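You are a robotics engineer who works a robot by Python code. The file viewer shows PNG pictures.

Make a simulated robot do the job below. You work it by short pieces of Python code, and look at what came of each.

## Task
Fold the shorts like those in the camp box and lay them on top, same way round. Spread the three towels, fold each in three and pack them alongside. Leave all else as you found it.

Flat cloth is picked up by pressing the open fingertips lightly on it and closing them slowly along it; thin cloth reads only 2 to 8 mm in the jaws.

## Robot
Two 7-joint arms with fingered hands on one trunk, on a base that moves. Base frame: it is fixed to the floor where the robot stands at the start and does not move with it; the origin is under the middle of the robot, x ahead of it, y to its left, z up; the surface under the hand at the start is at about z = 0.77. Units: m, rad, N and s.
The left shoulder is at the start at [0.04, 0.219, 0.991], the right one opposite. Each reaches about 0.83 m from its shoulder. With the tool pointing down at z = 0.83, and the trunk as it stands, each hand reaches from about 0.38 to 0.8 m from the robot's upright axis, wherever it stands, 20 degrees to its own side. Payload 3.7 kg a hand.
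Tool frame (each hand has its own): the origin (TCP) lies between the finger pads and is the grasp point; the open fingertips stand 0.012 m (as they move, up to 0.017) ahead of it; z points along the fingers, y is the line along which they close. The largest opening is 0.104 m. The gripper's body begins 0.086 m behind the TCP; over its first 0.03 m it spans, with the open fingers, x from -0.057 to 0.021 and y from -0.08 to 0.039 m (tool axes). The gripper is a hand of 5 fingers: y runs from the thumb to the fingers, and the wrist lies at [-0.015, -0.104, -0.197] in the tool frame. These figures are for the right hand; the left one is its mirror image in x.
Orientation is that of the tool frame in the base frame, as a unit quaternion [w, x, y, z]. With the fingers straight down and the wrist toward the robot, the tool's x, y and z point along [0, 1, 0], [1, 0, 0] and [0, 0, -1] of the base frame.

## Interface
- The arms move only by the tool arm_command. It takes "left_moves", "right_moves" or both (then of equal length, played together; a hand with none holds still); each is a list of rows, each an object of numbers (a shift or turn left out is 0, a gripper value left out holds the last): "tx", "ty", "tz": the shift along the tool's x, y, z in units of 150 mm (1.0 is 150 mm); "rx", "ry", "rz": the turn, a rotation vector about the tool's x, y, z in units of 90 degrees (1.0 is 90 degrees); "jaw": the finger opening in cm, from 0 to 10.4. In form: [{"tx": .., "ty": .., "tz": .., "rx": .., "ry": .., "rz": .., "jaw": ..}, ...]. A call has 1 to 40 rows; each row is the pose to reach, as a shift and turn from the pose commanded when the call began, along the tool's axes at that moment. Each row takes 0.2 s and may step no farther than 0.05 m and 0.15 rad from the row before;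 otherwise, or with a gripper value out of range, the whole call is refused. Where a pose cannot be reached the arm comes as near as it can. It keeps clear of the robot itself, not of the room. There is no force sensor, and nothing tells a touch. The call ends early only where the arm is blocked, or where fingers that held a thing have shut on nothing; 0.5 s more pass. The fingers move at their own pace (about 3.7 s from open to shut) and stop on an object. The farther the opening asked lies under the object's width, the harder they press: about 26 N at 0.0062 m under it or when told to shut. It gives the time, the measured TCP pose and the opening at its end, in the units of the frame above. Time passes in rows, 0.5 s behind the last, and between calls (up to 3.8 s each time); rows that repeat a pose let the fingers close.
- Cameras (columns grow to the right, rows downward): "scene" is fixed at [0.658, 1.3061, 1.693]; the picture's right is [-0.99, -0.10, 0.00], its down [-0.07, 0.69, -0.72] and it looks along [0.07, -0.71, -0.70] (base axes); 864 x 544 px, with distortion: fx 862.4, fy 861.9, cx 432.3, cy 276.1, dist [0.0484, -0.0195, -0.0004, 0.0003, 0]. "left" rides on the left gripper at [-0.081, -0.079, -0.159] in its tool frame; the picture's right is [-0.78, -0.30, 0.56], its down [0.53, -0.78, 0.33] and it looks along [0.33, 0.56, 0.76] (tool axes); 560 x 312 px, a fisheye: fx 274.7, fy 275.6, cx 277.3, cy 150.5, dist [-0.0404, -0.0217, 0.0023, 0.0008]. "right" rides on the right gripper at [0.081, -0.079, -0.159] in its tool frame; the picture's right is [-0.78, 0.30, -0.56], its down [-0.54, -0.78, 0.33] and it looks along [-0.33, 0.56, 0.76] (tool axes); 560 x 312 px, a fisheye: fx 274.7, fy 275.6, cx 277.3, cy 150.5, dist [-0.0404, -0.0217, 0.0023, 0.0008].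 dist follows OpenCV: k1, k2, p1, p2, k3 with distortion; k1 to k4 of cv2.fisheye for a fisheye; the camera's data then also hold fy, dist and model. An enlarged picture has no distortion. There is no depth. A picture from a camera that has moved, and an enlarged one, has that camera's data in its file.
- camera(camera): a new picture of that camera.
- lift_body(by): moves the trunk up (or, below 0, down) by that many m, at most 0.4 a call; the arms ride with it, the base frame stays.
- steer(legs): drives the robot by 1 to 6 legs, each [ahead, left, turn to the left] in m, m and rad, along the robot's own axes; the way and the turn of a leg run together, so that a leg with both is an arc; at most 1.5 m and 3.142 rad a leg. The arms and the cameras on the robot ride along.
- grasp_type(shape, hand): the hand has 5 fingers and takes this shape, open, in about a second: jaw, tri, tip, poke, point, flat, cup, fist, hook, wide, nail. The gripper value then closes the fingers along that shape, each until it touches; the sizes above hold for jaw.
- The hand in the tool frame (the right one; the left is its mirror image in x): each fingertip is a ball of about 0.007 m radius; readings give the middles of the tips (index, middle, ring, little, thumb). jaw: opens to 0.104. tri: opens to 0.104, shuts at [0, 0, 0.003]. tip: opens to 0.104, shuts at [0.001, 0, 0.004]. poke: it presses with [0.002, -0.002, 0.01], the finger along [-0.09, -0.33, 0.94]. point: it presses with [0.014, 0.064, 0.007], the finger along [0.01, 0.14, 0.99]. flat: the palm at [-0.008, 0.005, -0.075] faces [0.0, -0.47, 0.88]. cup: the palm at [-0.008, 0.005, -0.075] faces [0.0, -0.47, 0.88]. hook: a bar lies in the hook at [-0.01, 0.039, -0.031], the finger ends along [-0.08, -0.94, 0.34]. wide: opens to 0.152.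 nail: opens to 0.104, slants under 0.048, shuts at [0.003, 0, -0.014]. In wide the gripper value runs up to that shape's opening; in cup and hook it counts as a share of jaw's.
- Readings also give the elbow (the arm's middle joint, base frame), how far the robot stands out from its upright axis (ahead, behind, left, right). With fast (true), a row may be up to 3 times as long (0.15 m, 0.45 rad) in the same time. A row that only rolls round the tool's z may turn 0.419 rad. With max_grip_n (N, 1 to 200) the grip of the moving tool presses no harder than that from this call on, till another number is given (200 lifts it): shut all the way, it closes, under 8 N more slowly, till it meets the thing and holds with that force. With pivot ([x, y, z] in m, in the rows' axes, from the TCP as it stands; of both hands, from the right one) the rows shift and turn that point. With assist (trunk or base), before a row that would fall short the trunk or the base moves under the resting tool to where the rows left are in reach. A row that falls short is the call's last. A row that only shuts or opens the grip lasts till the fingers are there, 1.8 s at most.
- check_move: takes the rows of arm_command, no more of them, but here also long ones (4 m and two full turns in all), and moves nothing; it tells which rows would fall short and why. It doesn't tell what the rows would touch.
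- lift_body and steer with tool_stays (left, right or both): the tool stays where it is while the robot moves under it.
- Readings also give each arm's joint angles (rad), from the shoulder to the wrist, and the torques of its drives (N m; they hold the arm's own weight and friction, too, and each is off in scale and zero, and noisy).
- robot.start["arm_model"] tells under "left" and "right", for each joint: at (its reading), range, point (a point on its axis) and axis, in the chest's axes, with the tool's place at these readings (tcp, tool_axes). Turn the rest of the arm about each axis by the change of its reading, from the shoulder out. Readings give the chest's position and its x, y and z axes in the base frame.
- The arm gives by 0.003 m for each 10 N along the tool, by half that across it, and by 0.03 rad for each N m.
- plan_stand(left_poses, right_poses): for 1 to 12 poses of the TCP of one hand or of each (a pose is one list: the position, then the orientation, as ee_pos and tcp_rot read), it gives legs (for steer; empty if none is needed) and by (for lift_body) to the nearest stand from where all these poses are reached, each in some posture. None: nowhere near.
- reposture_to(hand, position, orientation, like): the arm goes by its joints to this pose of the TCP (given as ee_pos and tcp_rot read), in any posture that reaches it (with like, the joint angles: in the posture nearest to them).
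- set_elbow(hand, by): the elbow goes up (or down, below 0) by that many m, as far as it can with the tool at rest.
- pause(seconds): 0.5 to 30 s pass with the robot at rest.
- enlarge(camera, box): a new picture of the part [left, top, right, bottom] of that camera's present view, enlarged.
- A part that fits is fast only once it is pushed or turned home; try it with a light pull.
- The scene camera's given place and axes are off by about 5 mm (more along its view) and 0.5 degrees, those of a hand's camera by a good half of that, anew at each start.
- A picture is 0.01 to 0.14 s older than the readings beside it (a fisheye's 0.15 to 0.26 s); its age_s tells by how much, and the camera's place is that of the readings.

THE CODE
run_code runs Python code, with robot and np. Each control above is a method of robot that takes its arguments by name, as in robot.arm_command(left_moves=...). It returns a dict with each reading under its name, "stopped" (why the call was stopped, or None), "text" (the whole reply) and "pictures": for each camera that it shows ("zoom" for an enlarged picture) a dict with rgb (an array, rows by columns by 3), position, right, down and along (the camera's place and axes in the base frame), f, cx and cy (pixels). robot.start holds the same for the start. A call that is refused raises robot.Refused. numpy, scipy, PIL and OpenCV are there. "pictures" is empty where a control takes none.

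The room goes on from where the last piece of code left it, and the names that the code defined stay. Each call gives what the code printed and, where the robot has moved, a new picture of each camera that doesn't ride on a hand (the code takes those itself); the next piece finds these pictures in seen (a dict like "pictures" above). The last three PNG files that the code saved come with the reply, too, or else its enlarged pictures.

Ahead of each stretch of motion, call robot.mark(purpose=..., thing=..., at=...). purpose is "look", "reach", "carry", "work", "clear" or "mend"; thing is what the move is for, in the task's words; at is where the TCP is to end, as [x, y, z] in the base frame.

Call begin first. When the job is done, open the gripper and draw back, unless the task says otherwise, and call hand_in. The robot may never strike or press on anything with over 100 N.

Request:
begin()

```text
The code runs in /workdir/runs/start0.
clock: 0.0
left_ee_pos: [0.4436, 0.4179, 0.9526]
left_tcp_rot: [-0.004, 0.705, 0.71, 0.001]
left_width: 0.1037
left_shape: jaw
left_fingertips: [[-0.0067, 0.0576, 0.0028], [0.0112, 0.0593, 0.0039], [0.0281, 0.0591, -0.0001], [0.0431, 0.0564, -0.0194], [-0.0004, -0.0587, 0.0018]]
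left_joint angles: [1.058, 1.265, -0.365, 1.855, 1.309, -1.716, 0.382]
left_joint torques: [9.17, 5.52, 5.49, 0.54, -0.23, 0.75, -0.01]
left_elbow: [0.1377, 0.5191, 0.9569]
right_ee_pos: [0.5773, -0.0161, 0.9044]
right_tcp_rot: [-0.001, 0.711, 0.703, -0.001]
right_width: 0.1037
right_shape: jaw
right_fingertips: [[0.0062, 0.0578, 0.0036], [-0.0107, 0.0585, 0.0042], [-0.0281, 0.0584, -0.0003], [-0.0434, 0.0571, -0.0193], [0.0009, -0.0591, 0.0015]]
right_joint angles: [1.609, 0.262, -1.255, 1.452, -2.169, 1.623, -2.053]
right_joint torques: [14.06, 1.47, 8.17, 1.62, -0.86, -0.29, 0.23]
right_elbow: [0.351, -0.2829, 1.009]
trunk travel left (down, up): [-0.228, 0.243]
robot x, y, heading: [0.0013, 0.0013, -0.003]
stands out: [0.65, 0.43, 0.59, 0.35]
chest position: [0.0012, 0.0017, 0.9905]
chest axes: [[1.0, -0.0001, -0.0015], [0.0001, 1.0, -0.0018], [0.0015, 0.0018, 1.0]]
at 0 s; pictures: scene
```

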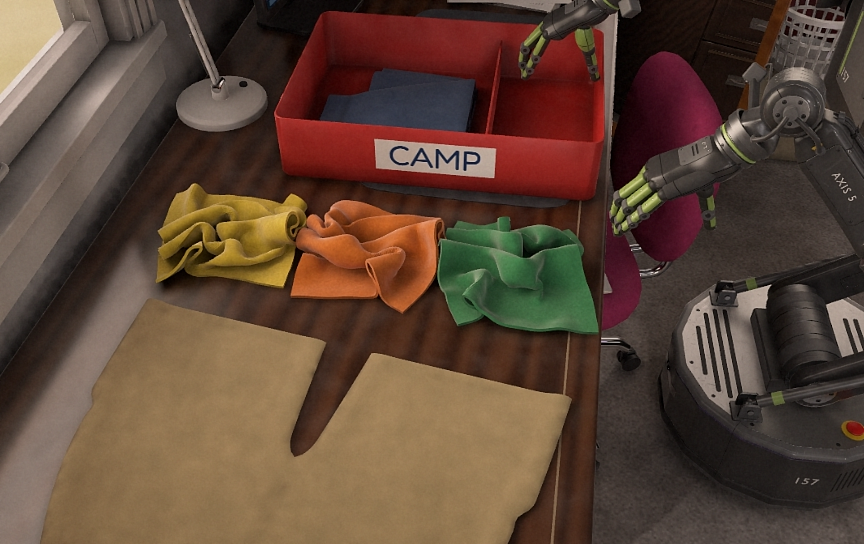

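```python
import os, json
from PIL import Image
print(os.getcwd())
print({k:(v if k not in('pictures','text') else '...') for k,v in robot.start.items()})
p=robot.start['pictures']['scene']
print({k:v for k,v in p.items() if k!='rgb'})
L=robot.camera(camera='left'); R=robot.camera(camera='right')
print(L['text'])
for n,r in (('left',L),('right',R)):
    q=r['pictures'][n]; print({k:v for k,v in q.items() if k!='rgb'})
    Image.fromarray(q['rgb']).resize((1120,624),Image.LANCZOS).save(n+'0.png')
z=robot.enlarge(camera='scene',box=[260,0,630,233])
Image.fromarray(z['pictures']['zoom']['rgb']).save('z0.png')
print({k:v for k,v in z['pictures']['zoom'].items() if k!='rgb'}, z['pictures']['zoom']['rgb'].shape)
```

```text
/workdir/runs/start0
{'stopped': None, 'text': '...', 'clock': 0.0, 'left_ee_pos': [0.4436, 0.4179, 0.9526], 'left_tcp_rot': [-0.004, 0.705, 0.71, 0.001], 'left_width': 0.1037, 'left_shape': 'jaw', 'left_fingertips': [[-0.0067, 0.0576, 0.0028], [0.0112, 0.0593, 0.0039], [0.0281, 0.0591, -0.0001], [0.0431, 0.0564, -0.0194], [-0.0004, -0.0587, 0.0018]], 'left_joint angles': [1.058, 1.265, -0.365, 1.855, 1.309, -1.716, 0.382], 'left_joint torques': [9.17, 5.52, 5.49, 0.54, -0.23, 0.75, -0.01], 'left_elbow': [0.1377, 0.5191, 0.9569], 'right_ee_pos': [0.5773, -0.0161, 0.9044], 'right_tcp_rot': [-0.001, 0.711, 0.703, -0.001], 'right_width': 0.1037, 'right_shape': 'jaw', 'right_fingertips': [[0.0062, 0.0578, 0.0036], [-0.0107, 0.0585, 0.0042], [-0.0281, 0.0584, -0.0003], [-0.0434, 0.0571, -0.0193], [0.0009, -0.0591, 0.0015]], 'right_joint angles': [1.609, 0.262, -1.255, 1.452, -2.169, 1.623, -2.053], 'right_joint torques': [14.06, 1.47, 8.17, 1.62, -0.86, -0.29, 0.23], 'right_elbow': [0.351, -0.2829, 1.009], 'trunk travel left (down, up)': [-0.228, 0.243], 'robot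 x, y, heading': [0.0013, 0.0013, -0.003], 'stands out': [0.65, 0.43, 0.59, 0.35], 'chest position': [0.0012, 0.0017, 0.9905], 'chest axes': [[1.0, -0.0001, -0.0015], [0.0001, 1.0, -0.0018], [0.0015, 0.0018, 1.0]], 'pictures': '...', 'arm_model': {'left': {'at': [1.05854, 1.26501, -0.3639, 1.85511, 1.30935, -1.71566, 0.3824], 'range': [[-1.15192, 2.96706], [-0.40143, 2.56563], [-2.56563, 2.56563], [0.03491, 2.51327], [-2.86234, 2.86234], [-2.00713, 2.00713], [-3.00197, 3.00197]], 'point': [[0.0385, 0.1488, 0.0009], [0.0385, 0.2173, 0.001], [0.0635, 0.3081, -0.0128], [0.1369, 0.5177, -0.0321], [0.2069, 0.5006, 0.031], [0.3362, 0.4266, 0.1631], [0.3693, 0.4273, 0.1192]], 'axis': [[0.0, -1.0, -0.0018], [0.4889, -0.0016, 0.8723], [-0.2626, -0.9539, 0.1454], [0.6034, -0.2799, -0.7467], [-0.6491, 0.3716, -0.6638], [-0.2916, -0.9275, -0.2341], [-0.6015, -0.0125, 0.7987]], 'slides': [False, False, False, False, False, False, False], 'tcp': [0.4407, 0.4144, -0.0343], 'tool_axes': [[-0.0069, 0.9999, 0.0104], [1.0, 0.0069, -0.0003], [-0.0003, 0.0104, -0.9999]]}, 'right': {'at': [1.6085, 0.2618, -1.25542, 1.45194, -2.17032, 1.62246, -2.05303], 'range': [[-1.15192, 2.96706], [-0.40143, 2.56563], [-2.56563, 2.56563], [0.03491, 2.51327], [-2.86234, 2.86234], [-2.00713, 2.00713], [-3.00197, 3.00197]], 'point': [[0.0385, -0.1524, 0.0004], [0.0385, -0.221, 0.0002], [0.1304, -0.2456, 0.0038], [0.3493, -0.2848, 0.0185], [0.4004, -0.2096, 0.0488], [0.4694, -0.0343, 0.1132], [0.5026, -0.0344, 0.0694]], 'axis': [[0.0, -1.0, -0.0018], [0.0392, 0.0018, -0.9992], [0.9652, -0.259, 0.0374], [-0.1176, -0.3013, 0.9462], [0.3466, 0.8805, 0.3235], [-0.702, 0.4722, -0.5331], [0.6034, -0.0032, -0.7974]], 'slides': [False, False, False, False, False, False, False], 'tcp': [0.5744, -0.0196, -0.0838], 'tool_axes':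 [[0.0096, 0.9999, 0.0033], [1.0, -0.0096, 0.002], [0.002, 0.0033, -1.0]]}}}
{'position': array([0.658 , 1.3061, 1.693 ]), 'right': array([-0.9948, -0.1023,  0.    ]), 'down': array([-0.0715,  0.6949, -0.7155]), 'along': array([ 0.0732, -0.7118, -0.6986]), 'f': 862.4, 'cx': 432.3, 'cy': 276.1, 'fy': 861.9, 'dist': array([ 0.0484, -0.0195, -0.0004,  0.0003,  0.    ]), 'model': 'radial', 'age_s': 0.083}
taken
{'position': array([0.3662, 0.335 , 1.1119]), 'right': array([-0.2918, -0.7741, -0.5619]), 'down': array([-0.7824,  0.531 , -0.3253]), 'along': array([ 0.5501,  0.3447, -0.7606]), 'f': 274.7, 'cx': 277.3, 'cy': 150.5, 'fy': 275.6, 'dist': array([-0.0404, -0.0217,  0.0023,  0.0008]), 'model': 'fisheye', 'age_s': 0.178}
{'position': array([0.4998, 0.0657, 1.063 ]), 'right': array([ 0.2904, -0.779 ,  0.5557]), 'down': array([-0.7818, -0.528 , -0.3318]), 'along': array([ 0.5519, -0.3382, -0.7623]), 'f': 274.7, 'cx': 277.3, 'cy': 150.5, 'fy': 275.6, 'dist': array([-0.0404, -0.0217,  0.0023,  0.0008]), 'model': 'fisheye', 'age_s': 0.253}
{'position': array([0.658 , 1.3061, 1.693 ]), 'right': array([-0.9948, -0.1023,  0.    ]), 'down': array([-0.0715,  0.6949, -0.7155]), 'along': array([ 0.0732, -0.7118, -0.6986]), 'f': 2018.8, 'cx': 402.5, 'cy': 643.8, 'age_s': 0.083} (544, 864, 3)
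at 0 s; pictures: left0.png, right0.png, z0.png
```

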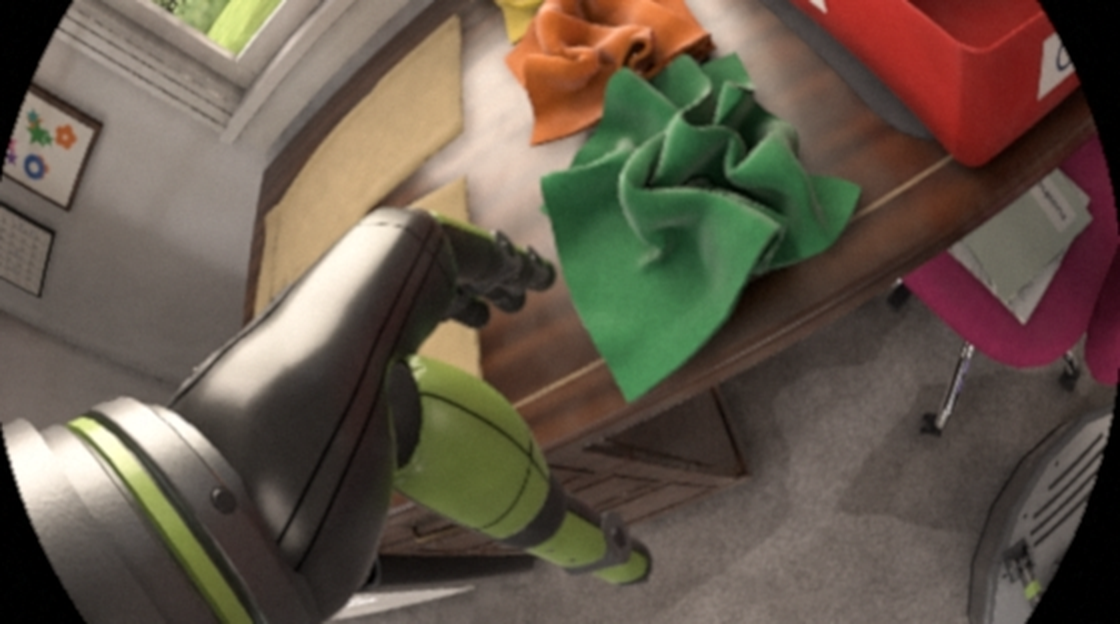

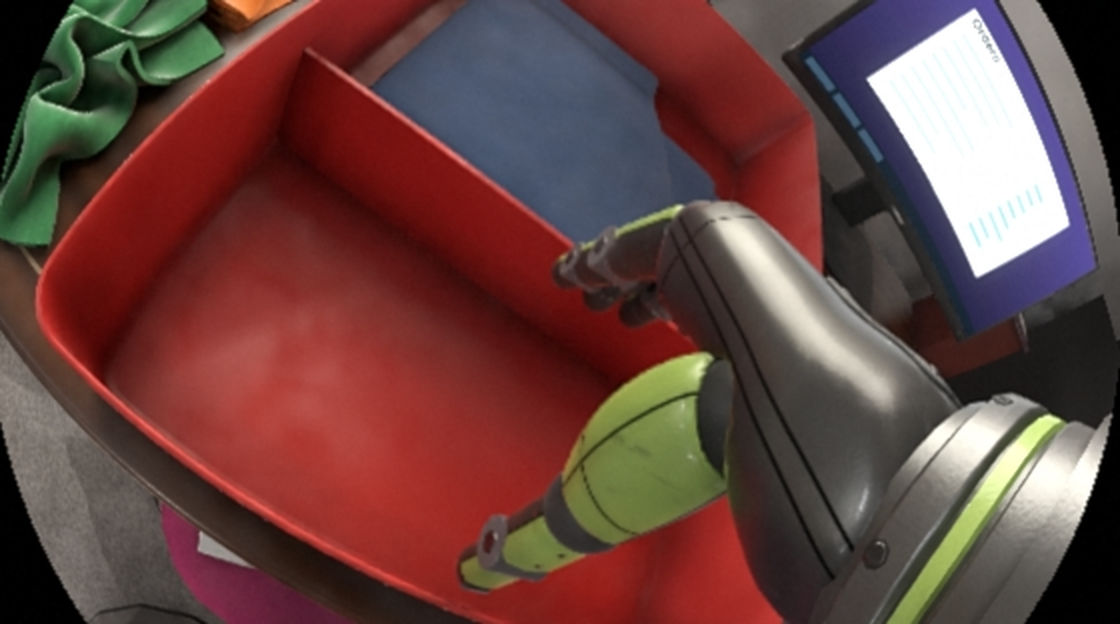

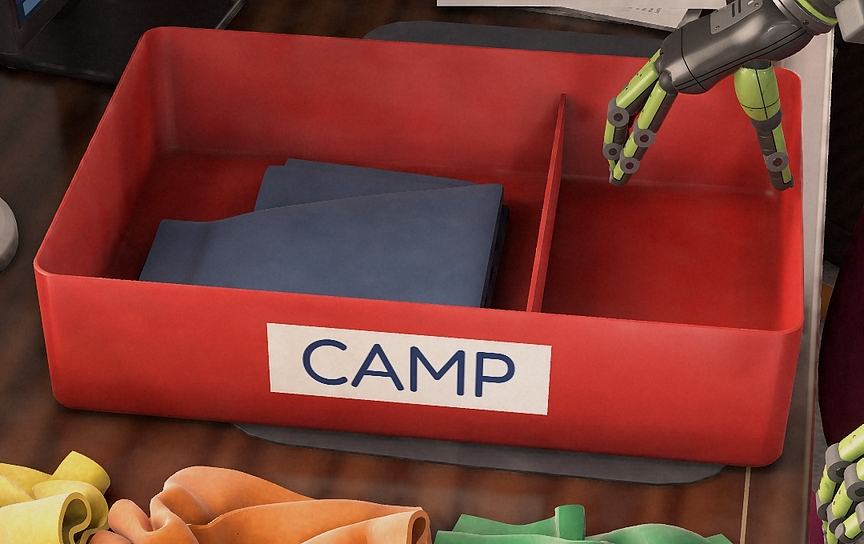

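```python
import cv2
from scipy.spatial.transform import Rotation as Rot, Slerp
from PIL import ImageDraw
def proj(p,P):
    P=np.asarray(P,float); d=P-p['position']
    x=d@p['right']; y=d@p['down']; z=d@p['along']
    fx=p['f']; fy=p.get('fy',fx); m=p.get('model')
    if m=='fisheye':
        r=np.hypot(x,y)+1e-12; th=np.arctan2(r,z); k=p['dist']
        td=th*(1+k[0]*th**2+k[1]*th**4+k[2]*th**6+k[3]*th**8)
        td=np.where(th<1.45,td,9)
        return np.stack([fx*td*x/r+p['cx'],fy*td*y/r+p['cy']],-1)
    a=x/z;b=y/z
    if m=='radial':
        k1,k2,p1,p2,k3=p['dist']; r2=a*a+b*b; s=1+k1*r2+k2*r2**2+k3*r2**3
        s=np.where(r2<1.2,s,9)
        a,b=a*s+2*p1*a*b+p2*(r2+2*a*a), b*s+p1*(r2+2*b*b)+2*p2*a*b
    a=np.where(z>0.01,a,99)
    return np.stack([fx*a+p['cx'],fy*b+p['cy']],-1)
def ray(p,uv):
    fx=p['f']; fy=p.get('fy',fx); m=p.get('model')
    a=(uv[0]-p['cx'])/fx; b=(uv[1]-p['cy'])/fy
    if m=='fisheye':
        td=np.hypot(a,b)+1e-12; th=td;k=p['dist']
        for i in range(30): th=td/(1+k[0]*th**2+k[1]*th**4+k[2]*th**6+k[3]*th**8)
        v=np.array([np.sin(th)*a/td,np.sin(th)*b/td,np.cos(th)])
    elif m=='radial':
        K=np.array([[fx,0,p['cx']],[0,fy,p['cy']],[0,0,1.]])
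        a,b=cv2.undistortPoints(np.array([[uv]],float),K,np.array(p['dist']))[0,0]; v=np.array([a,b,1])
    else: v=np.array([a,b,1])
    d=v[0]*p['right']+v[1]*p['down']+v[2]*p['along']
    return d/np.linalg.norm(d)
def onz(p,uv,z=0.77):
    d=ray(p,uv); return p['position']+d*(z-p['position'][2])/d[2]
def tri(*obs):
    A=np.zeros((3,3));b=np.zeros(3)
    for p,uv in obs:
        d=ray(p,uv);M=np.eye(3)-np.outer(d,d);A+=M;b+=M@p['position']
    X=np.linalg.solve(A,b)
    return X,[round(float(np.linalg.norm(np.cross(X-p['position'],ray(p,uv)))),4) for p,uv in obs]
def ortho(p,xr,yr,z=0.77,s=1000,name=None,grid=0.05,gain=1.0,pts=None):
    # top view: up = +x, left = +y
    W=int((yr[1]-yr[0])*s);H=int((xr[1]-xr[0])*s)
    yy=yr[1]-(np.arange(W)+.5)/s; xx=xr[1]-(np.arange(H)+.5)/s
    Y,X=np.meshgrid(yy,xx); uv=proj(p,np.stack([X,Y,np.full_like(X,z)],-1)).astype(np.float32)
    im=cv2.remap(p['rgb'],uv[...,0],uv[...,1],cv2.INTER_CUBIC)
    im=np.clip(im*gain,0,255).astype(np.uint8)
    I=Image.fromarray(im); D=ImageDraw.Draw(I,'RGBA')
    if grid:
        for x in np.arange(np.ceil(xr[0]/grid-1e-6)*grid,xr[1],grid):
            v=(xr[1]-x)*s; D.line([0,v,W,v],fill=(255,255,255,55)); D.text((2,v-11),'%.2f'%x,fill=(0,255,255,255))
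        for y in np.arange(np.ceil(yr[0]/grid-1e-6)*grid,yr[1],grid):
            u=(yr[1]-y)*s; D.line([u,0,u,H],fill=(255,255,255,55)); D.text((u+2,2),'%.2f'%y,fill=(0,255,255,255))
    if pts is not None:
        for q in pts:
            u=(yr[1]-q[1])*s; v=(xr[1]-q[0])*s; D.ellipse([u-3,v-3,u+3,v+3],outline=(255,0,255,255))
    if name: I.save(name)
    return I
def zoom(cam,box,name=None,gain=1.0):
    q=robot.enlarge(camera=cam,box=list(box))['pictures']['zoom']
    if name: Image.fromarray(np.clip(q['rgb']*gain,0,255).astype(np.uint8)).save(name)
    return q
np.set_printoptions(precision=4,suppress=True,linewidth=160)
S0=robot.start['pictures']['scene'];L0=L['pictures']['left'];R0=R['pictures']['right']
ortho(S0,(0.35,1.3),(-0.35,1.05),name='o.png',s=900,gain=1.3)
zb=zoom('scene',[310,40,490,153],'z1.png',2.0)
zr=zoom('right',[160,0,400,134],'z2.png',1.3)
```

```text
at 0 s; pictures: o.png, z1.png, z2.png
```

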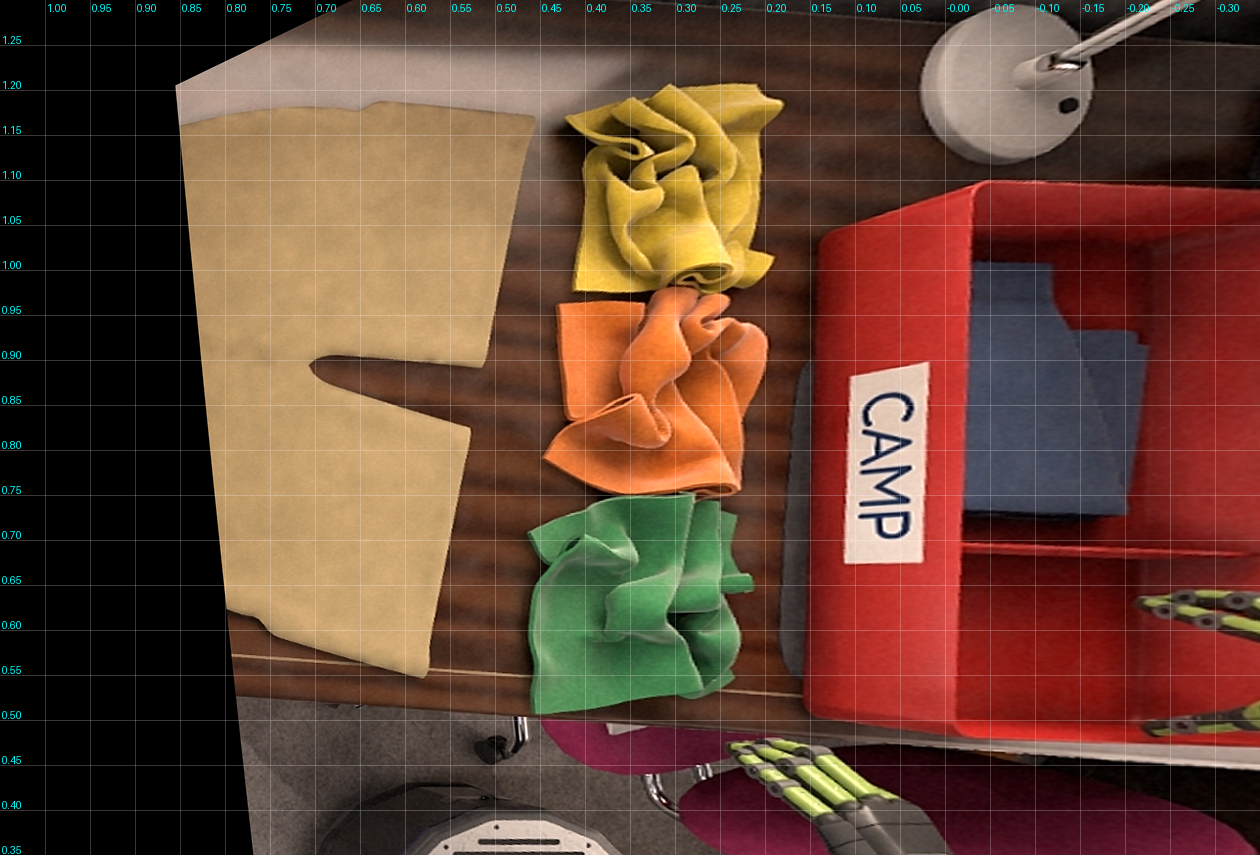

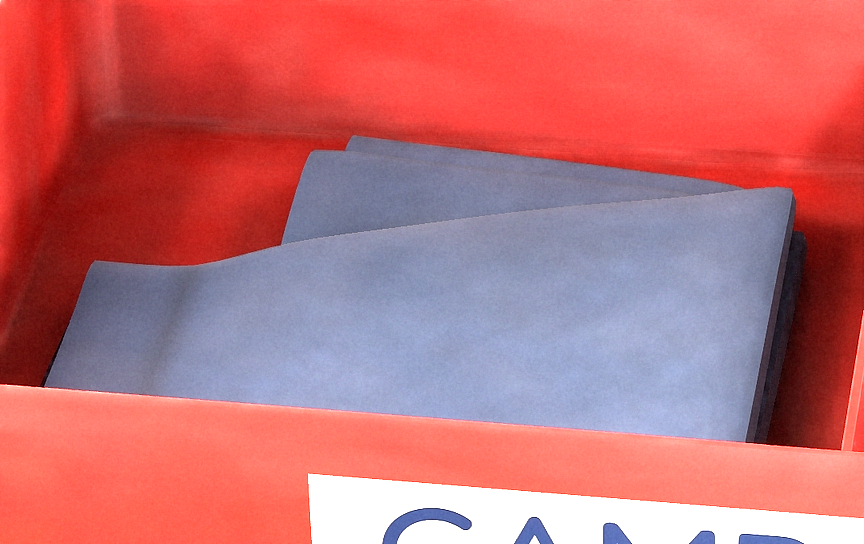

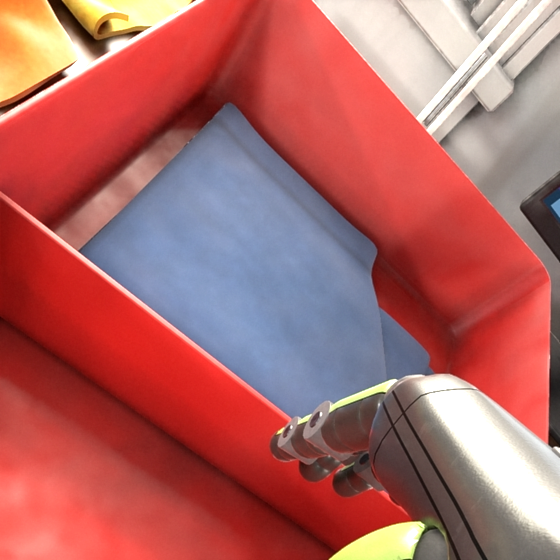

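```python
ortho(R0,(0.4,1.15),(-0.35,0.3),z=0.80,name='o1.png',s=1200,gain=1.3)
zl=zoom('left',[100,0,260,200],'z1.png',1.0)
ortho(L0,(0.4,1.35),(0.1,1.15),z=0.77,name='o2.png',s=900,gain=1.0)
```

```text
at 0 s; pictures: o1.png, z1.png, o2.png
```

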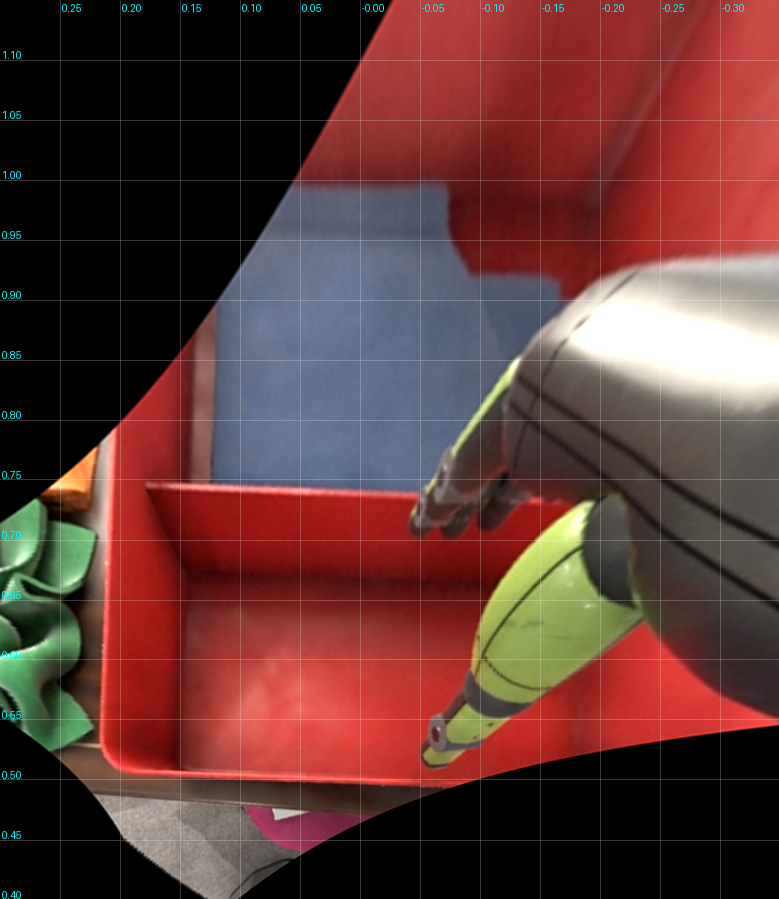

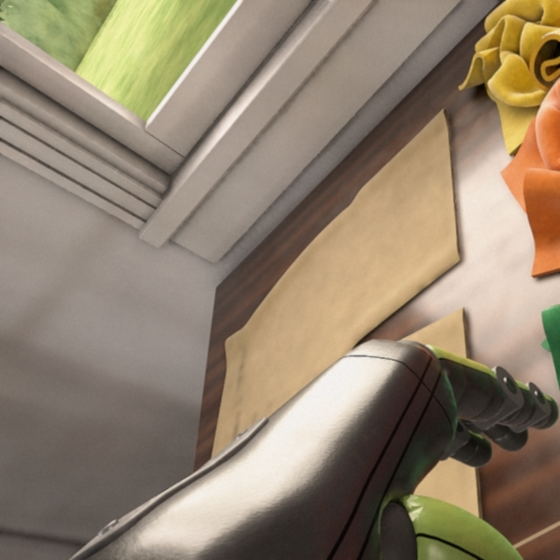

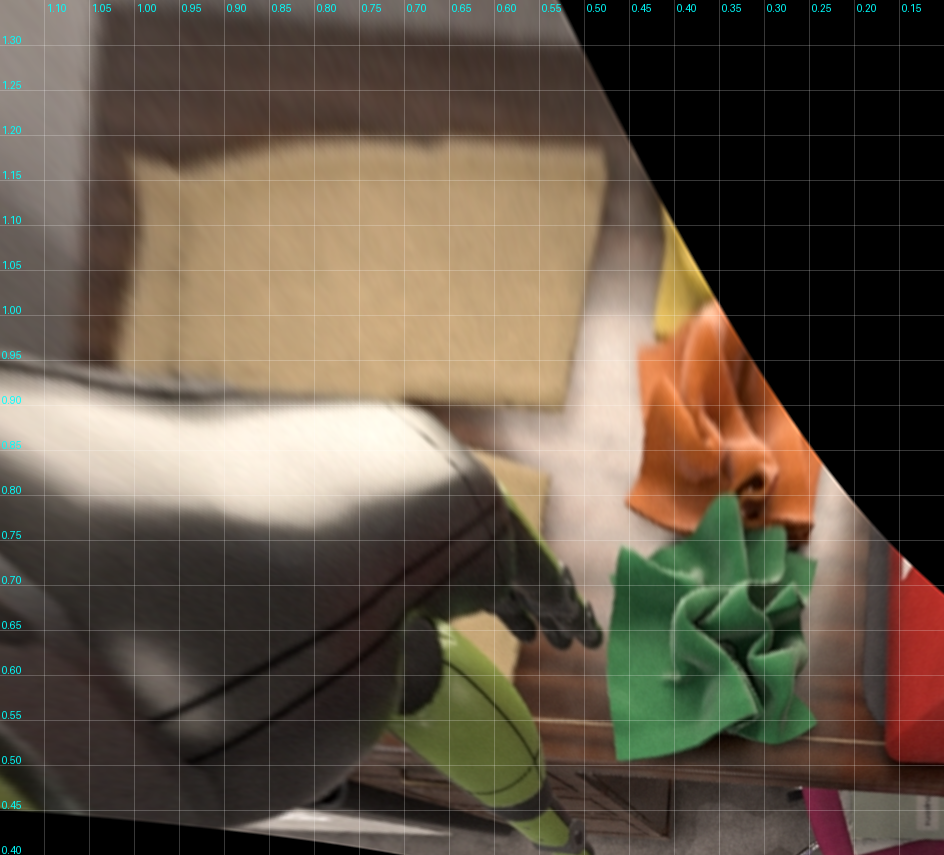

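```python
za=zoom('scene',[560,200,864,544],'z1.png',1.8)
zc=zoom('left',[150,100,560,312],'z2.png',1.5)
ortho(L0,(-0.4,1.2),(-0.5,1.5),z=0.0,name='o2.png',s=600,gain=1.5,grid=0.1)
print(za['rgb'].shape,zc['rgb'].shape)
```

```text
(544, 864, 3) (560, 560, 3)
at 0 s; pictures: z1.png, z2.png, o2.png
```

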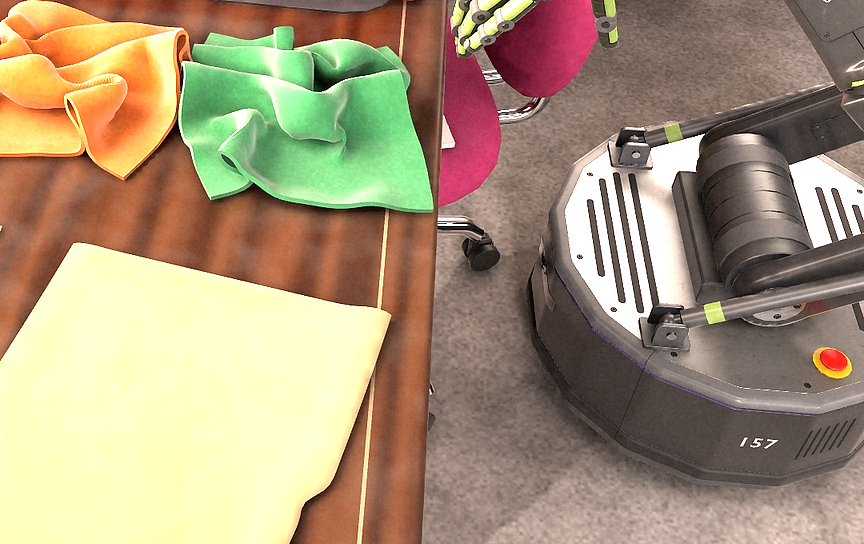

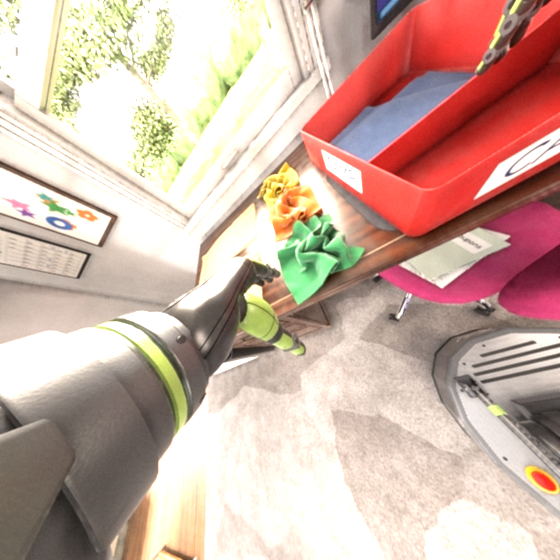

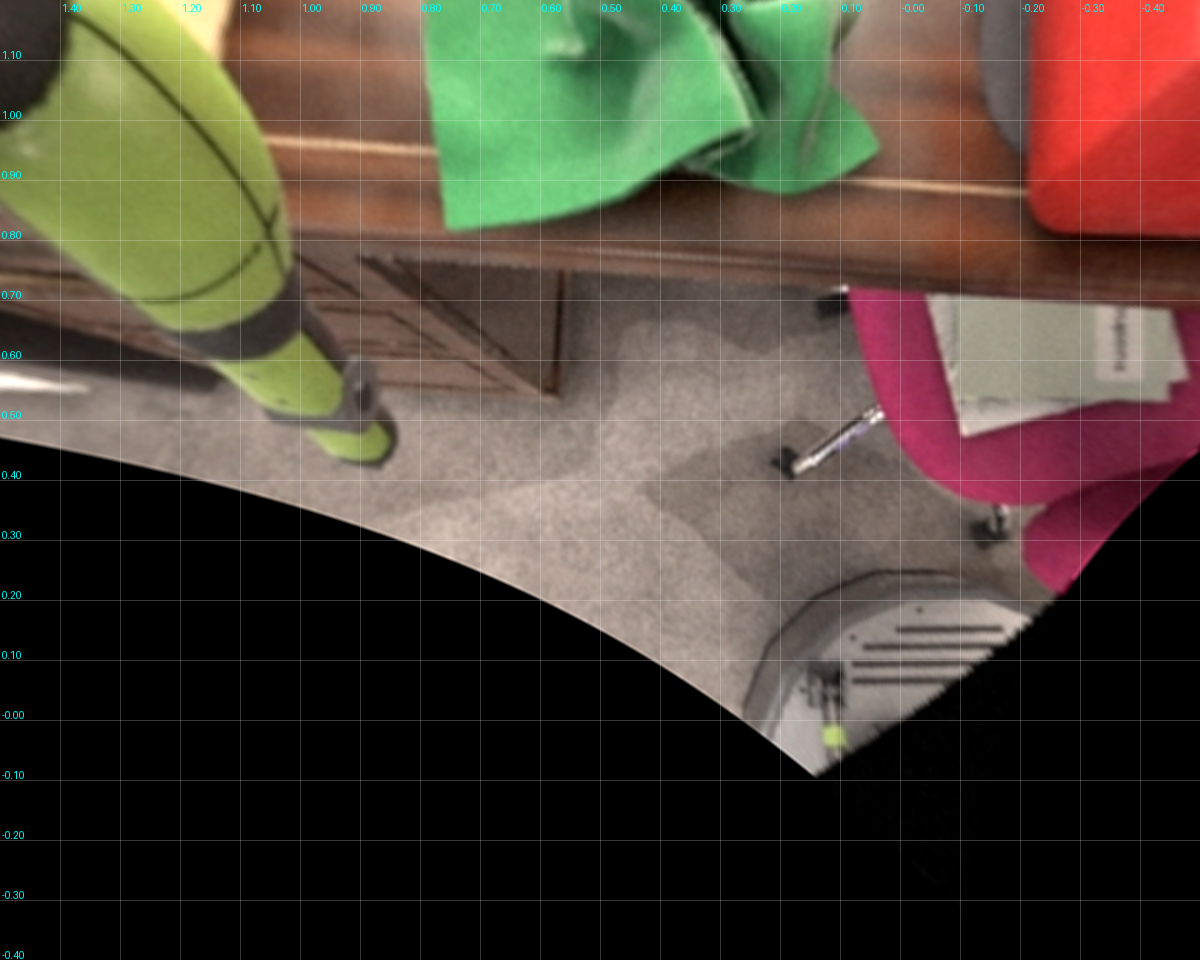

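```python
print({k:v for k,v in zc.items() if k!='rgb'})
ortho(zc,(-0.8,1.2),(-0.6,2.0),z=0.0,name='o2.png',s=450,gain=1.0,grid=0.1)
zd=zoom('left',[100,130,330,312],'z2.png',1.2)
ze=zoom('scene',[600,0,864,260],'z1.png',1.8)
```

```text
{'position': array([0.3662, 0.335 , 1.1119]), 'right': array([-0.2918, -0.7741, -0.5619]), 'down': array([-0.7824,  0.531 , -0.3253]), 'along': array([ 0.5501,  0.3447, -0.7606]), 'f': 130.5, 'cx': 279.8, 'cy': 279.8, 'age_s': 0.178}
at 0 s; pictures: o2.png, z2.png, z1.png
```

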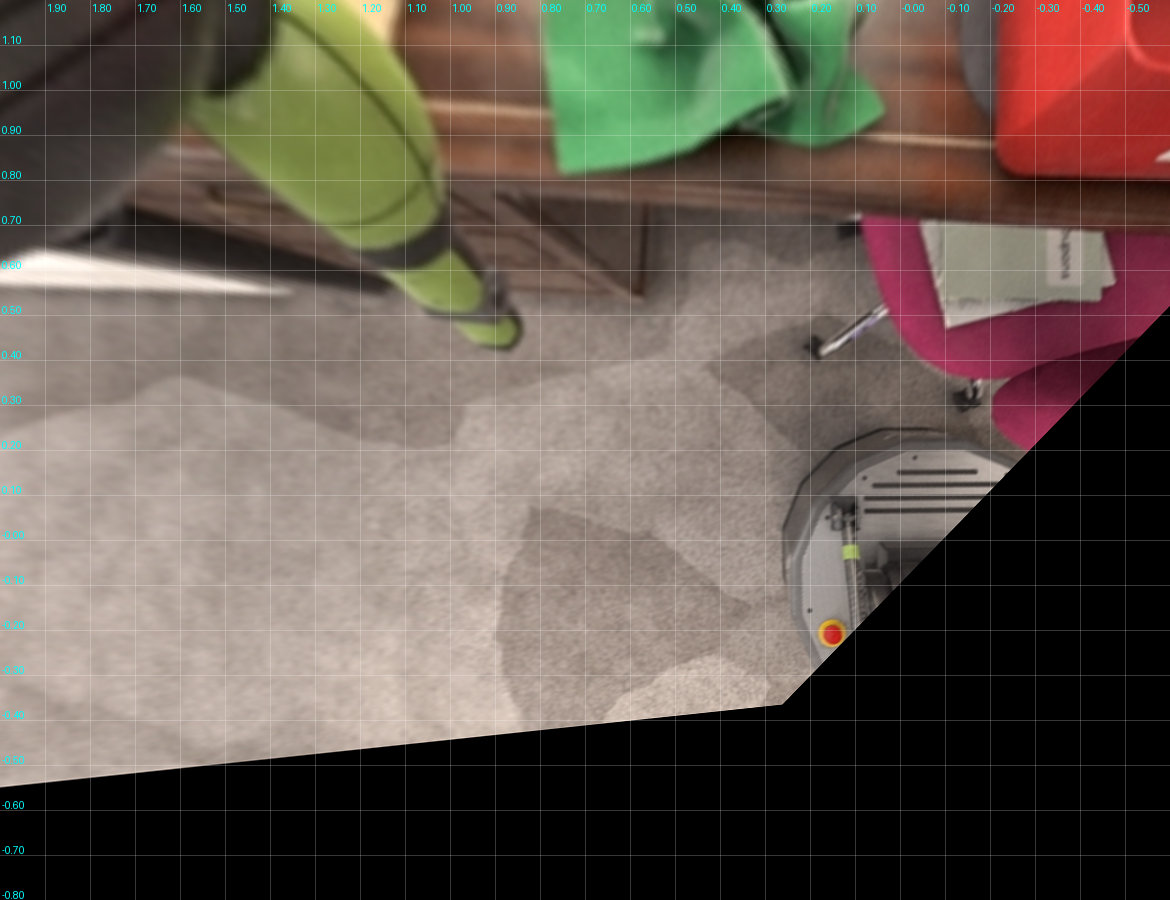

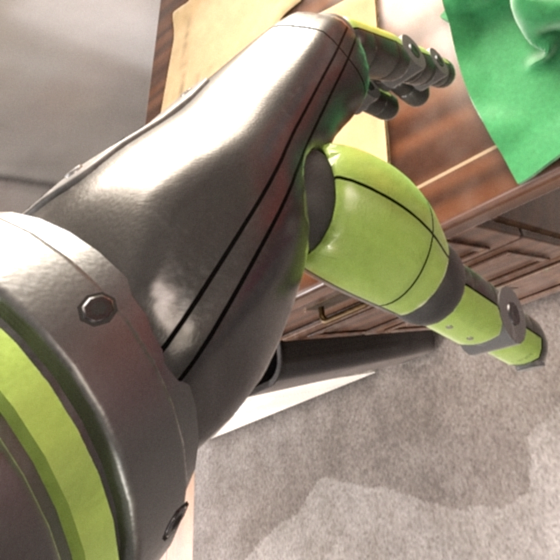

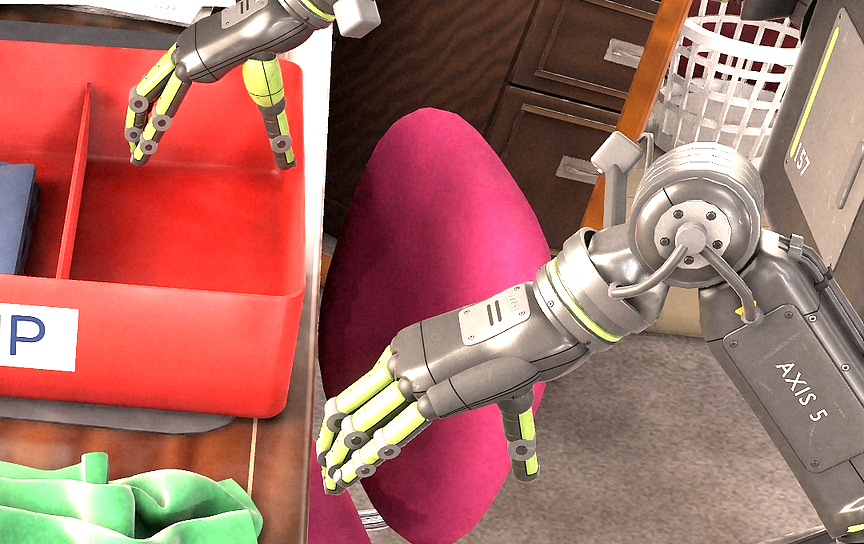

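```python
for uv in [(255,360),(212,380),(208,450),(205,555),(130,520),(165,548),(190,556)]:
    print(uv,ray(zc,uv),onz(zc,uv,0.0),onz(zc,uv,0.45),onz(zc,uv,0.75))
zw=zoom('left',[20,150,200,312],'z2.png',1.0)
print(zw['f'])
zw2=zoom('right',[0,150,560,312],'z1.png',1.3)
print(zw2['f'])
```

```text
(255, 360) [ 0.1049  0.6881 -0.718 ] [0.5286 1.4005 0.    ] [0.4629 0.9693 0.45  ] [0.4191 0.6818 0.75  ]
(212, 380) [ 0.074   0.8467 -0.5269] [0.5225 2.1219 0.    ] [0.4592 1.3987 0.45  ] [0.4171 0.9166 0.75  ]
(208, 450) [-0.1787  0.8442 -0.5053] [-0.0271  2.1928  0.    ] [0.1321 1.4409 0.45  ] [0.2382 0.9397 0.75  ]
(205, 555) [-0.3881  0.794  -0.4679] [-0.5559  2.2218  0.    ] [-0.1827  1.4582  0.45  ] [0.0661 0.9491 0.75  ]
(130, 520) [-0.2324  0.9255 -0.2991] [-0.4977  3.7759  0.    ] [-0.1481  2.3833  0.45  ] [0.085  1.4549 0.75  ]
(165, 548) [-0.3271  0.8644 -0.3817] [-0.5867  2.8529  0.    ] [-0.2011  1.8339  0.45  ] [0.056  1.1545 0.75  ]
(190, 556) [-0.3709  0.8202 -0.4355] [-0.581   2.4294  0.    ] [-0.1976  1.5818  0.45  ] [0.0579 1.0167 0.75  ]
260.7
130.5
at 0 s; pictures: z2.png, z1.png
```

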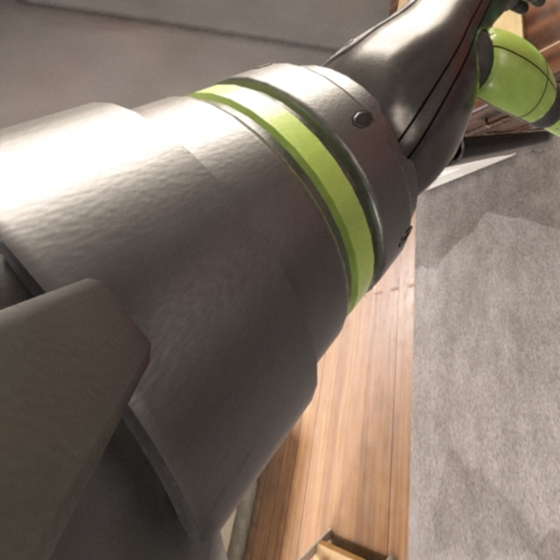

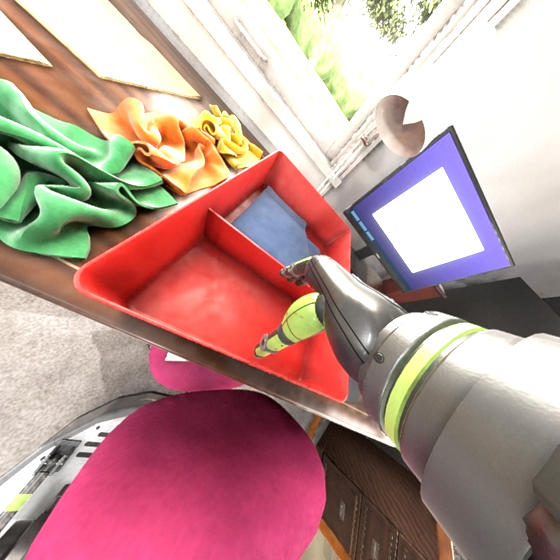

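```python
def pink(p):
    h=cv2.cvtColor(p['rgb'],cv2.COLOR_RGB2HSV)
    return ((h[...,0]>155)&(h[...,0]<174)&(h[...,1]>110)).astype(np.uint8)
g=np.stack(np.meshgrid(np.arange(0.15,0.55,0.01),np.arange(-0.5,0.4,0.01),np.arange(0.5,1.0,0.01),indexing='ij'),-1).reshape(-1,3)
ok=np.ones(len(g),bool)
for p in (S0,zw2):
    m=pink(p); uv=proj(p,g); H,W=m.shape
    ins=(uv[:,0]>=0)&(uv[:,0]<W-1)&(uv[:,1]>=0)&(uv[:,1]<H-1)
    v=np.zeros(len(g),bool); v[ins]=m[uv[ins,1].astype(int),uv[ins,0].astype(int)]>0
    ok&=v|(~ins if p is zw2 else False)
m=pink(zc); uv=proj(zc,g); H,W=m.shape
ins=(uv[:,0]>=0)&(uv[:,0]<W-1)&(uv[:,1]>=0)&(uv[:,1]<H-1)
v=np.ones(len(g),bool); v[ins]=m[uv[ins,1].astype(int),uv[ins,0].astype(int)]>0
ok&=v
G=g[ok]
for z in np.arange(0.5,1.0,0.04):
    s=G[abs(G[:,2]-z)<0.004]
    if len(s): print(round(z,2),s.min(0)[:2],s.max(0)[:2])
# desk height from towel corners
print('green corner',tri((S0,(599,333)),(L0,(629/2,401/2))))
print('shorts near inner hem',tri((S0,(372,353)),(L0,(467/2,176/2))))
print('shorts far inner hem',tri((S0,(326,341)),(L0,(463/2,129/2))))
print('shorts far outer hem',tri((S0,(149,298)),(L0,(459/2,14/2))))
print('orange corner',tri((S0,(402,312)),(L0,(531/2,144/2))))
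Z0=z_=robot.enlarge(camera='scene',box=[260,0,630,233])['pictures']['zoom']
print('divider top left',tri((Z0,(534,311)),(R0,(308/2,48/2))))
for n,uv in dict(a=(35,265),b=(150,28),c=(800,75),d=(797,328),e=(564,95),f=(534,311)).items():
    print(n,[onz(Z0,uv,z)[:2] for z in (0.88,0.89,0.90)])
print('box near-left top',tri((Z0,(797,328)),(L0,(972/2,50/2)),(R0,(40/2,290/2))))
print('box far-right top',tri((Z0,(150,29)),(R0,(812/2,112/2))))
```

```text
0.5 [ 0.15 -0.5 ] [0.44 0.12]
0.54 [ 0.16 -0.5 ] [0.44 0.09]
0.58 [ 0.18 -0.5 ] [0.44 0.09]
0.62 [ 0.2 -0.5] [0.43 0.08]
0.66 [ 0.22 -0.47] [0.44 0.08]
0.7 [ 0.23 -0.42] [0.45 0.07]
0.74 [ 0.25 -0.36] [0.45 0.23]
0.78 [ 0.27 -0.31] [0.46 0.26]
0.82 [ 0.29 -0.25] [0.45 0.26]
0.86 [ 0.3  -0.18] [0.46 0.26]
0.9 [ 0.32 -0.11] [0.45 0.18]
0.94 [ 0.34 -0.04] [0.48 0.22]
0.98 [0.35 0.04] [0.47 0.25]
green corner (array([0.5049, 0.4612, 0.7735]), [0.0011, 0.0011])
shorts near inner hem (array([0.8197, 0.5338, 0.7721]), [0.004, 0.004])
shorts far inner hem (array([0.8884, 0.5198, 0.7758]), [0.0022, 0.0022])
shorts far outer hem (array([1.1606, 0.4682, 0.7771]), [0.0053, 0.0053])
orange corner (array([0.7888, 0.4518, 0.7738]), [0.0027, 0.0027])
divider top left (array([0.6817, 0.1433, 0.8776]), [0.006, 0.006])
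a [array([1.0437, 0.1197]), array([1.0389, 0.1343]), array([1.0342, 0.1489])]
b [array([ 1.0294, -0.2357]), array([ 1.0248, -0.2168]), array([ 1.0203, -0.1978])]
c [array([ 0.4903, -0.2115]), array([ 0.4923, -0.1928]), array([ 0.4944, -0.1741])]
d [array([0.5055, 0.1414]), array([0.5074, 0.1557]), array([0.5093, 0.17  ])]
e [array([ 0.6791, -0.1597]), array([ 0.6788, -0.1417]), array([ 0.6785, -0.1237])]
f [array([0.6863, 0.1397]), array([0.6859, 0.1541]), array([0.6856, 0.1684])]
box near-left top (array([0.5101, 0.1604, 0.8904]), [0.0032, 0.003, 0.0037])
box far-right top (array([ 1.0249, -0.2173,  0.8909]), [0.0019, 0.0019])
at 0 s; pictures: 014_zoom.png
```

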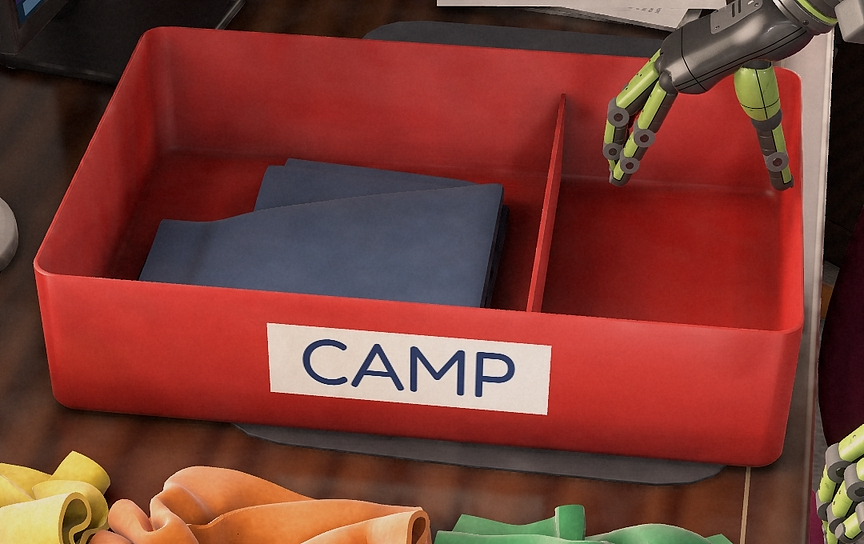

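```python
AM=robot.start['arm_model']
def rodr(a,t):
    K=np.array([[0,-a[2],a[1]],[a[2],0,-a[0]],[-a[1],a[0],0]]); return np.eye(3)+np.sin(t)*K+(1-np.cos(t))*K@K
KM={}
for h in ('left','right'):
    m=AM[h]; ax=np.array(m['axis']); ax/=np.linalg.norm(ax,axis=1)[:,None]
    U,_,Vt=np.linalg.svd(np.array(m['tool_axes']).T)
    KM[h]=dict(at=np.array(m['at']),rng=np.array(m['range']),pt=np.array(m['point']),ax=ax,tcp=np.array(m['tcp']),R=U@Vt)
def fk(h,q,full=False):
    m=KM[h];R=np.eye(3);t=np.zeros(3);P=[];A=[]
    for i in range(7):
        P.append(R@m['pt'][i]+t);A.append(R@m['ax'][i])
        Ri=rodr(m['ax'][i],q[i]-m['at'][i]); t=t+R@(m['pt'][i]-Ri@m['pt'][i]); R=R@Ri
    p=R@m['tcp']+t; Rt=R@m['R']
    return (p,Rt,np.array(P),np.array(A)) if full else (p,Rt)
def ik(h,p,Rt,q0,it=60,marg=0.03,center=0.0):
    m=KM[h];q=np.array(q0,float);lo=m['rng'][:,0]+marg;hi=m['rng'][:,1]-marg;mid=(lo+hi)/2;half=(hi-lo)/2
    for k in range(it):
        pc,Rc,P,A=fk(h,q,True)
        e=np.r_[p-pc,0.25*Rot.from_matrix(Rt@Rc.T).as_rotvec()]
        if np.linalg.norm(e)<2e-4 and (k>8 or center==0): break
        J=np.r_[np.cross(A,pc-P).T,0.25*A.T]
        w=np.ones(7)
        for _ in range(2):
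            Jw=J*w; dq=w*(Jw.T@np.linalg.solve(Jw@Jw.T+1e-4*np.eye(6),e))
            blk=((q<=lo+1e-6)&(dq<0))|((q>=hi-1e-6)&(dq>0))
            if not blk.any(): break
            w[blk]=0
        if center and k<9:
            u=(q-mid)/half; gq=-center*u**5
            dq=dq+(np.eye(7)-np.linalg.pinv(J)@J)@gq
        n=np.abs(dq).max()
        if n>0.3: dq*=0.3/n
        q=np.clip(q+dq,lo,hi)
    pc,Rc=fk(h,q)
    return q,np.linalg.norm(p-pc),np.linalg.norm(Rot.from_matrix(Rt@Rc.T).as_rotvec())
def Rz(d): return Rot.from_euler('z',d,degrees=True).as_matrix()
RD=np.array([[0,1,0],[1,0,0],[0,0,-1.]]).T
def ori(yaw=0,pitch=0,roll=0):
    # yaw: heading of tool y (thumb->fingers); pitch>0: fingers point forward (along yaw); roll>0: fingers point to the left of yaw
    return Rz(yaw)@Rot.from_euler('x',roll,degrees=True).as_matrix()@Rot.from_euler('y',-pitch,degrees=True).as_matrix()@RD
def q2R(q): return Rot.from_quat([q[1],q[2],q[3],q[0]]).as_matrix()
def R2q(R):
    x=Rot.from_matrix(R).as_quat(); return [x[3],x[0],x[1],x[2]]
def ikw(h,p,Rw,base,q0,**k):
    # base = (x,y,heading_deg,chest_z)
    Rb=Rz(base[2]); return ik(h,Rb.T@(np.asarray(p,float)-np.array([base[0],base[1],base[3]])),Rb.T@Rw,q0,**k)
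for h in KM:
    p,Rt,P,A=fk(h,KM[h]['at'],True); print(h,p,np.linalg.norm(P[3]-P[1]),np.linalg.norm(P[5]-P[3]),np.linalg.norm(p-P[5]),Rt.T@(P[5]-p))
    p,Rt,P,A=fk(h,np.zeros(7),True); print(p,Rt,P,A,sep='\n')
print(ori(0,30,0)[:,2],ori(0,0,30)[:,2])
```

```text
left [ 0.4407  0.4144 -0.0343] 0.3178338087743342 0.2934667613205966 0.223686946422897 [ 0.015  -0.1045 -0.1972]
[ 0.0044  0.2039 -0.8294]
[[ 0.0001  0.7995 -0.6007]
 [ 1.      0.001   0.0015]
 [ 0.0018 -0.6007 -0.7995]]
[[ 0.0385  0.1488  0.0009]
 [ 0.0385  0.2173  0.001 ]
 [ 0.0387  0.2175 -0.0942]
 [ 0.059   0.2179 -0.3162]
 [ 0.0392  0.2181 -0.4099]
 [ 0.0394  0.2185 -0.609 ]
 [ 0.0395  0.2186 -0.664 ]]
[[ 0.     -1.     -0.0018]
 [ 1.     -0.      0.0014]
 [-0.0014 -0.0018  1.    ]
 [-0.     -1.     -0.0019]
 [-0.0015 -0.0019  1.    ]
 [ 0.     -1.     -0.0018]
 [-0.0014 -0.0019  1.    ]]
right [ 0.5744 -0.0196 -0.0838] 0.3178080710114204 0.2935001703577018 0.22371877435745086 [-0.0151 -0.1045 -0.1973]
[ 0.0042 -0.2046 -0.8301]
[[ 0.0002  0.7995 -0.6006]
 [ 1.      0.0008  0.0014]
 [ 0.0016 -0.6006 -0.7995]]
[[ 0.0385 -0.1524  0.0004]
 [ 0.0384 -0.221   0.0003]
 [ 0.0386 -0.2208 -0.0949]
 [ 0.0589 -0.2204 -0.3169]
 [ 0.039  -0.2203 -0.4106]
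 [ 0.0393 -0.2199 -0.6097]
 [ 0.0393 -0.2199 -0.6647]]
[[ 0.     -1.     -0.0018]
 [-1.      0.     -0.0015]
 [ 0.0015  0.0017 -1.    ]
 [-0.     -1.     -0.0016]
 [ 0.0015  0.0016 -1.    ]
 [-0.0001 -1.     -0.0016]
 [ 0.0015  0.0016 -1.    ]]
[ 0.5    0.    -0.866] [ 0.     0.5   -0.866]
at 0 s; pictures: none, as the robot has not moved
```

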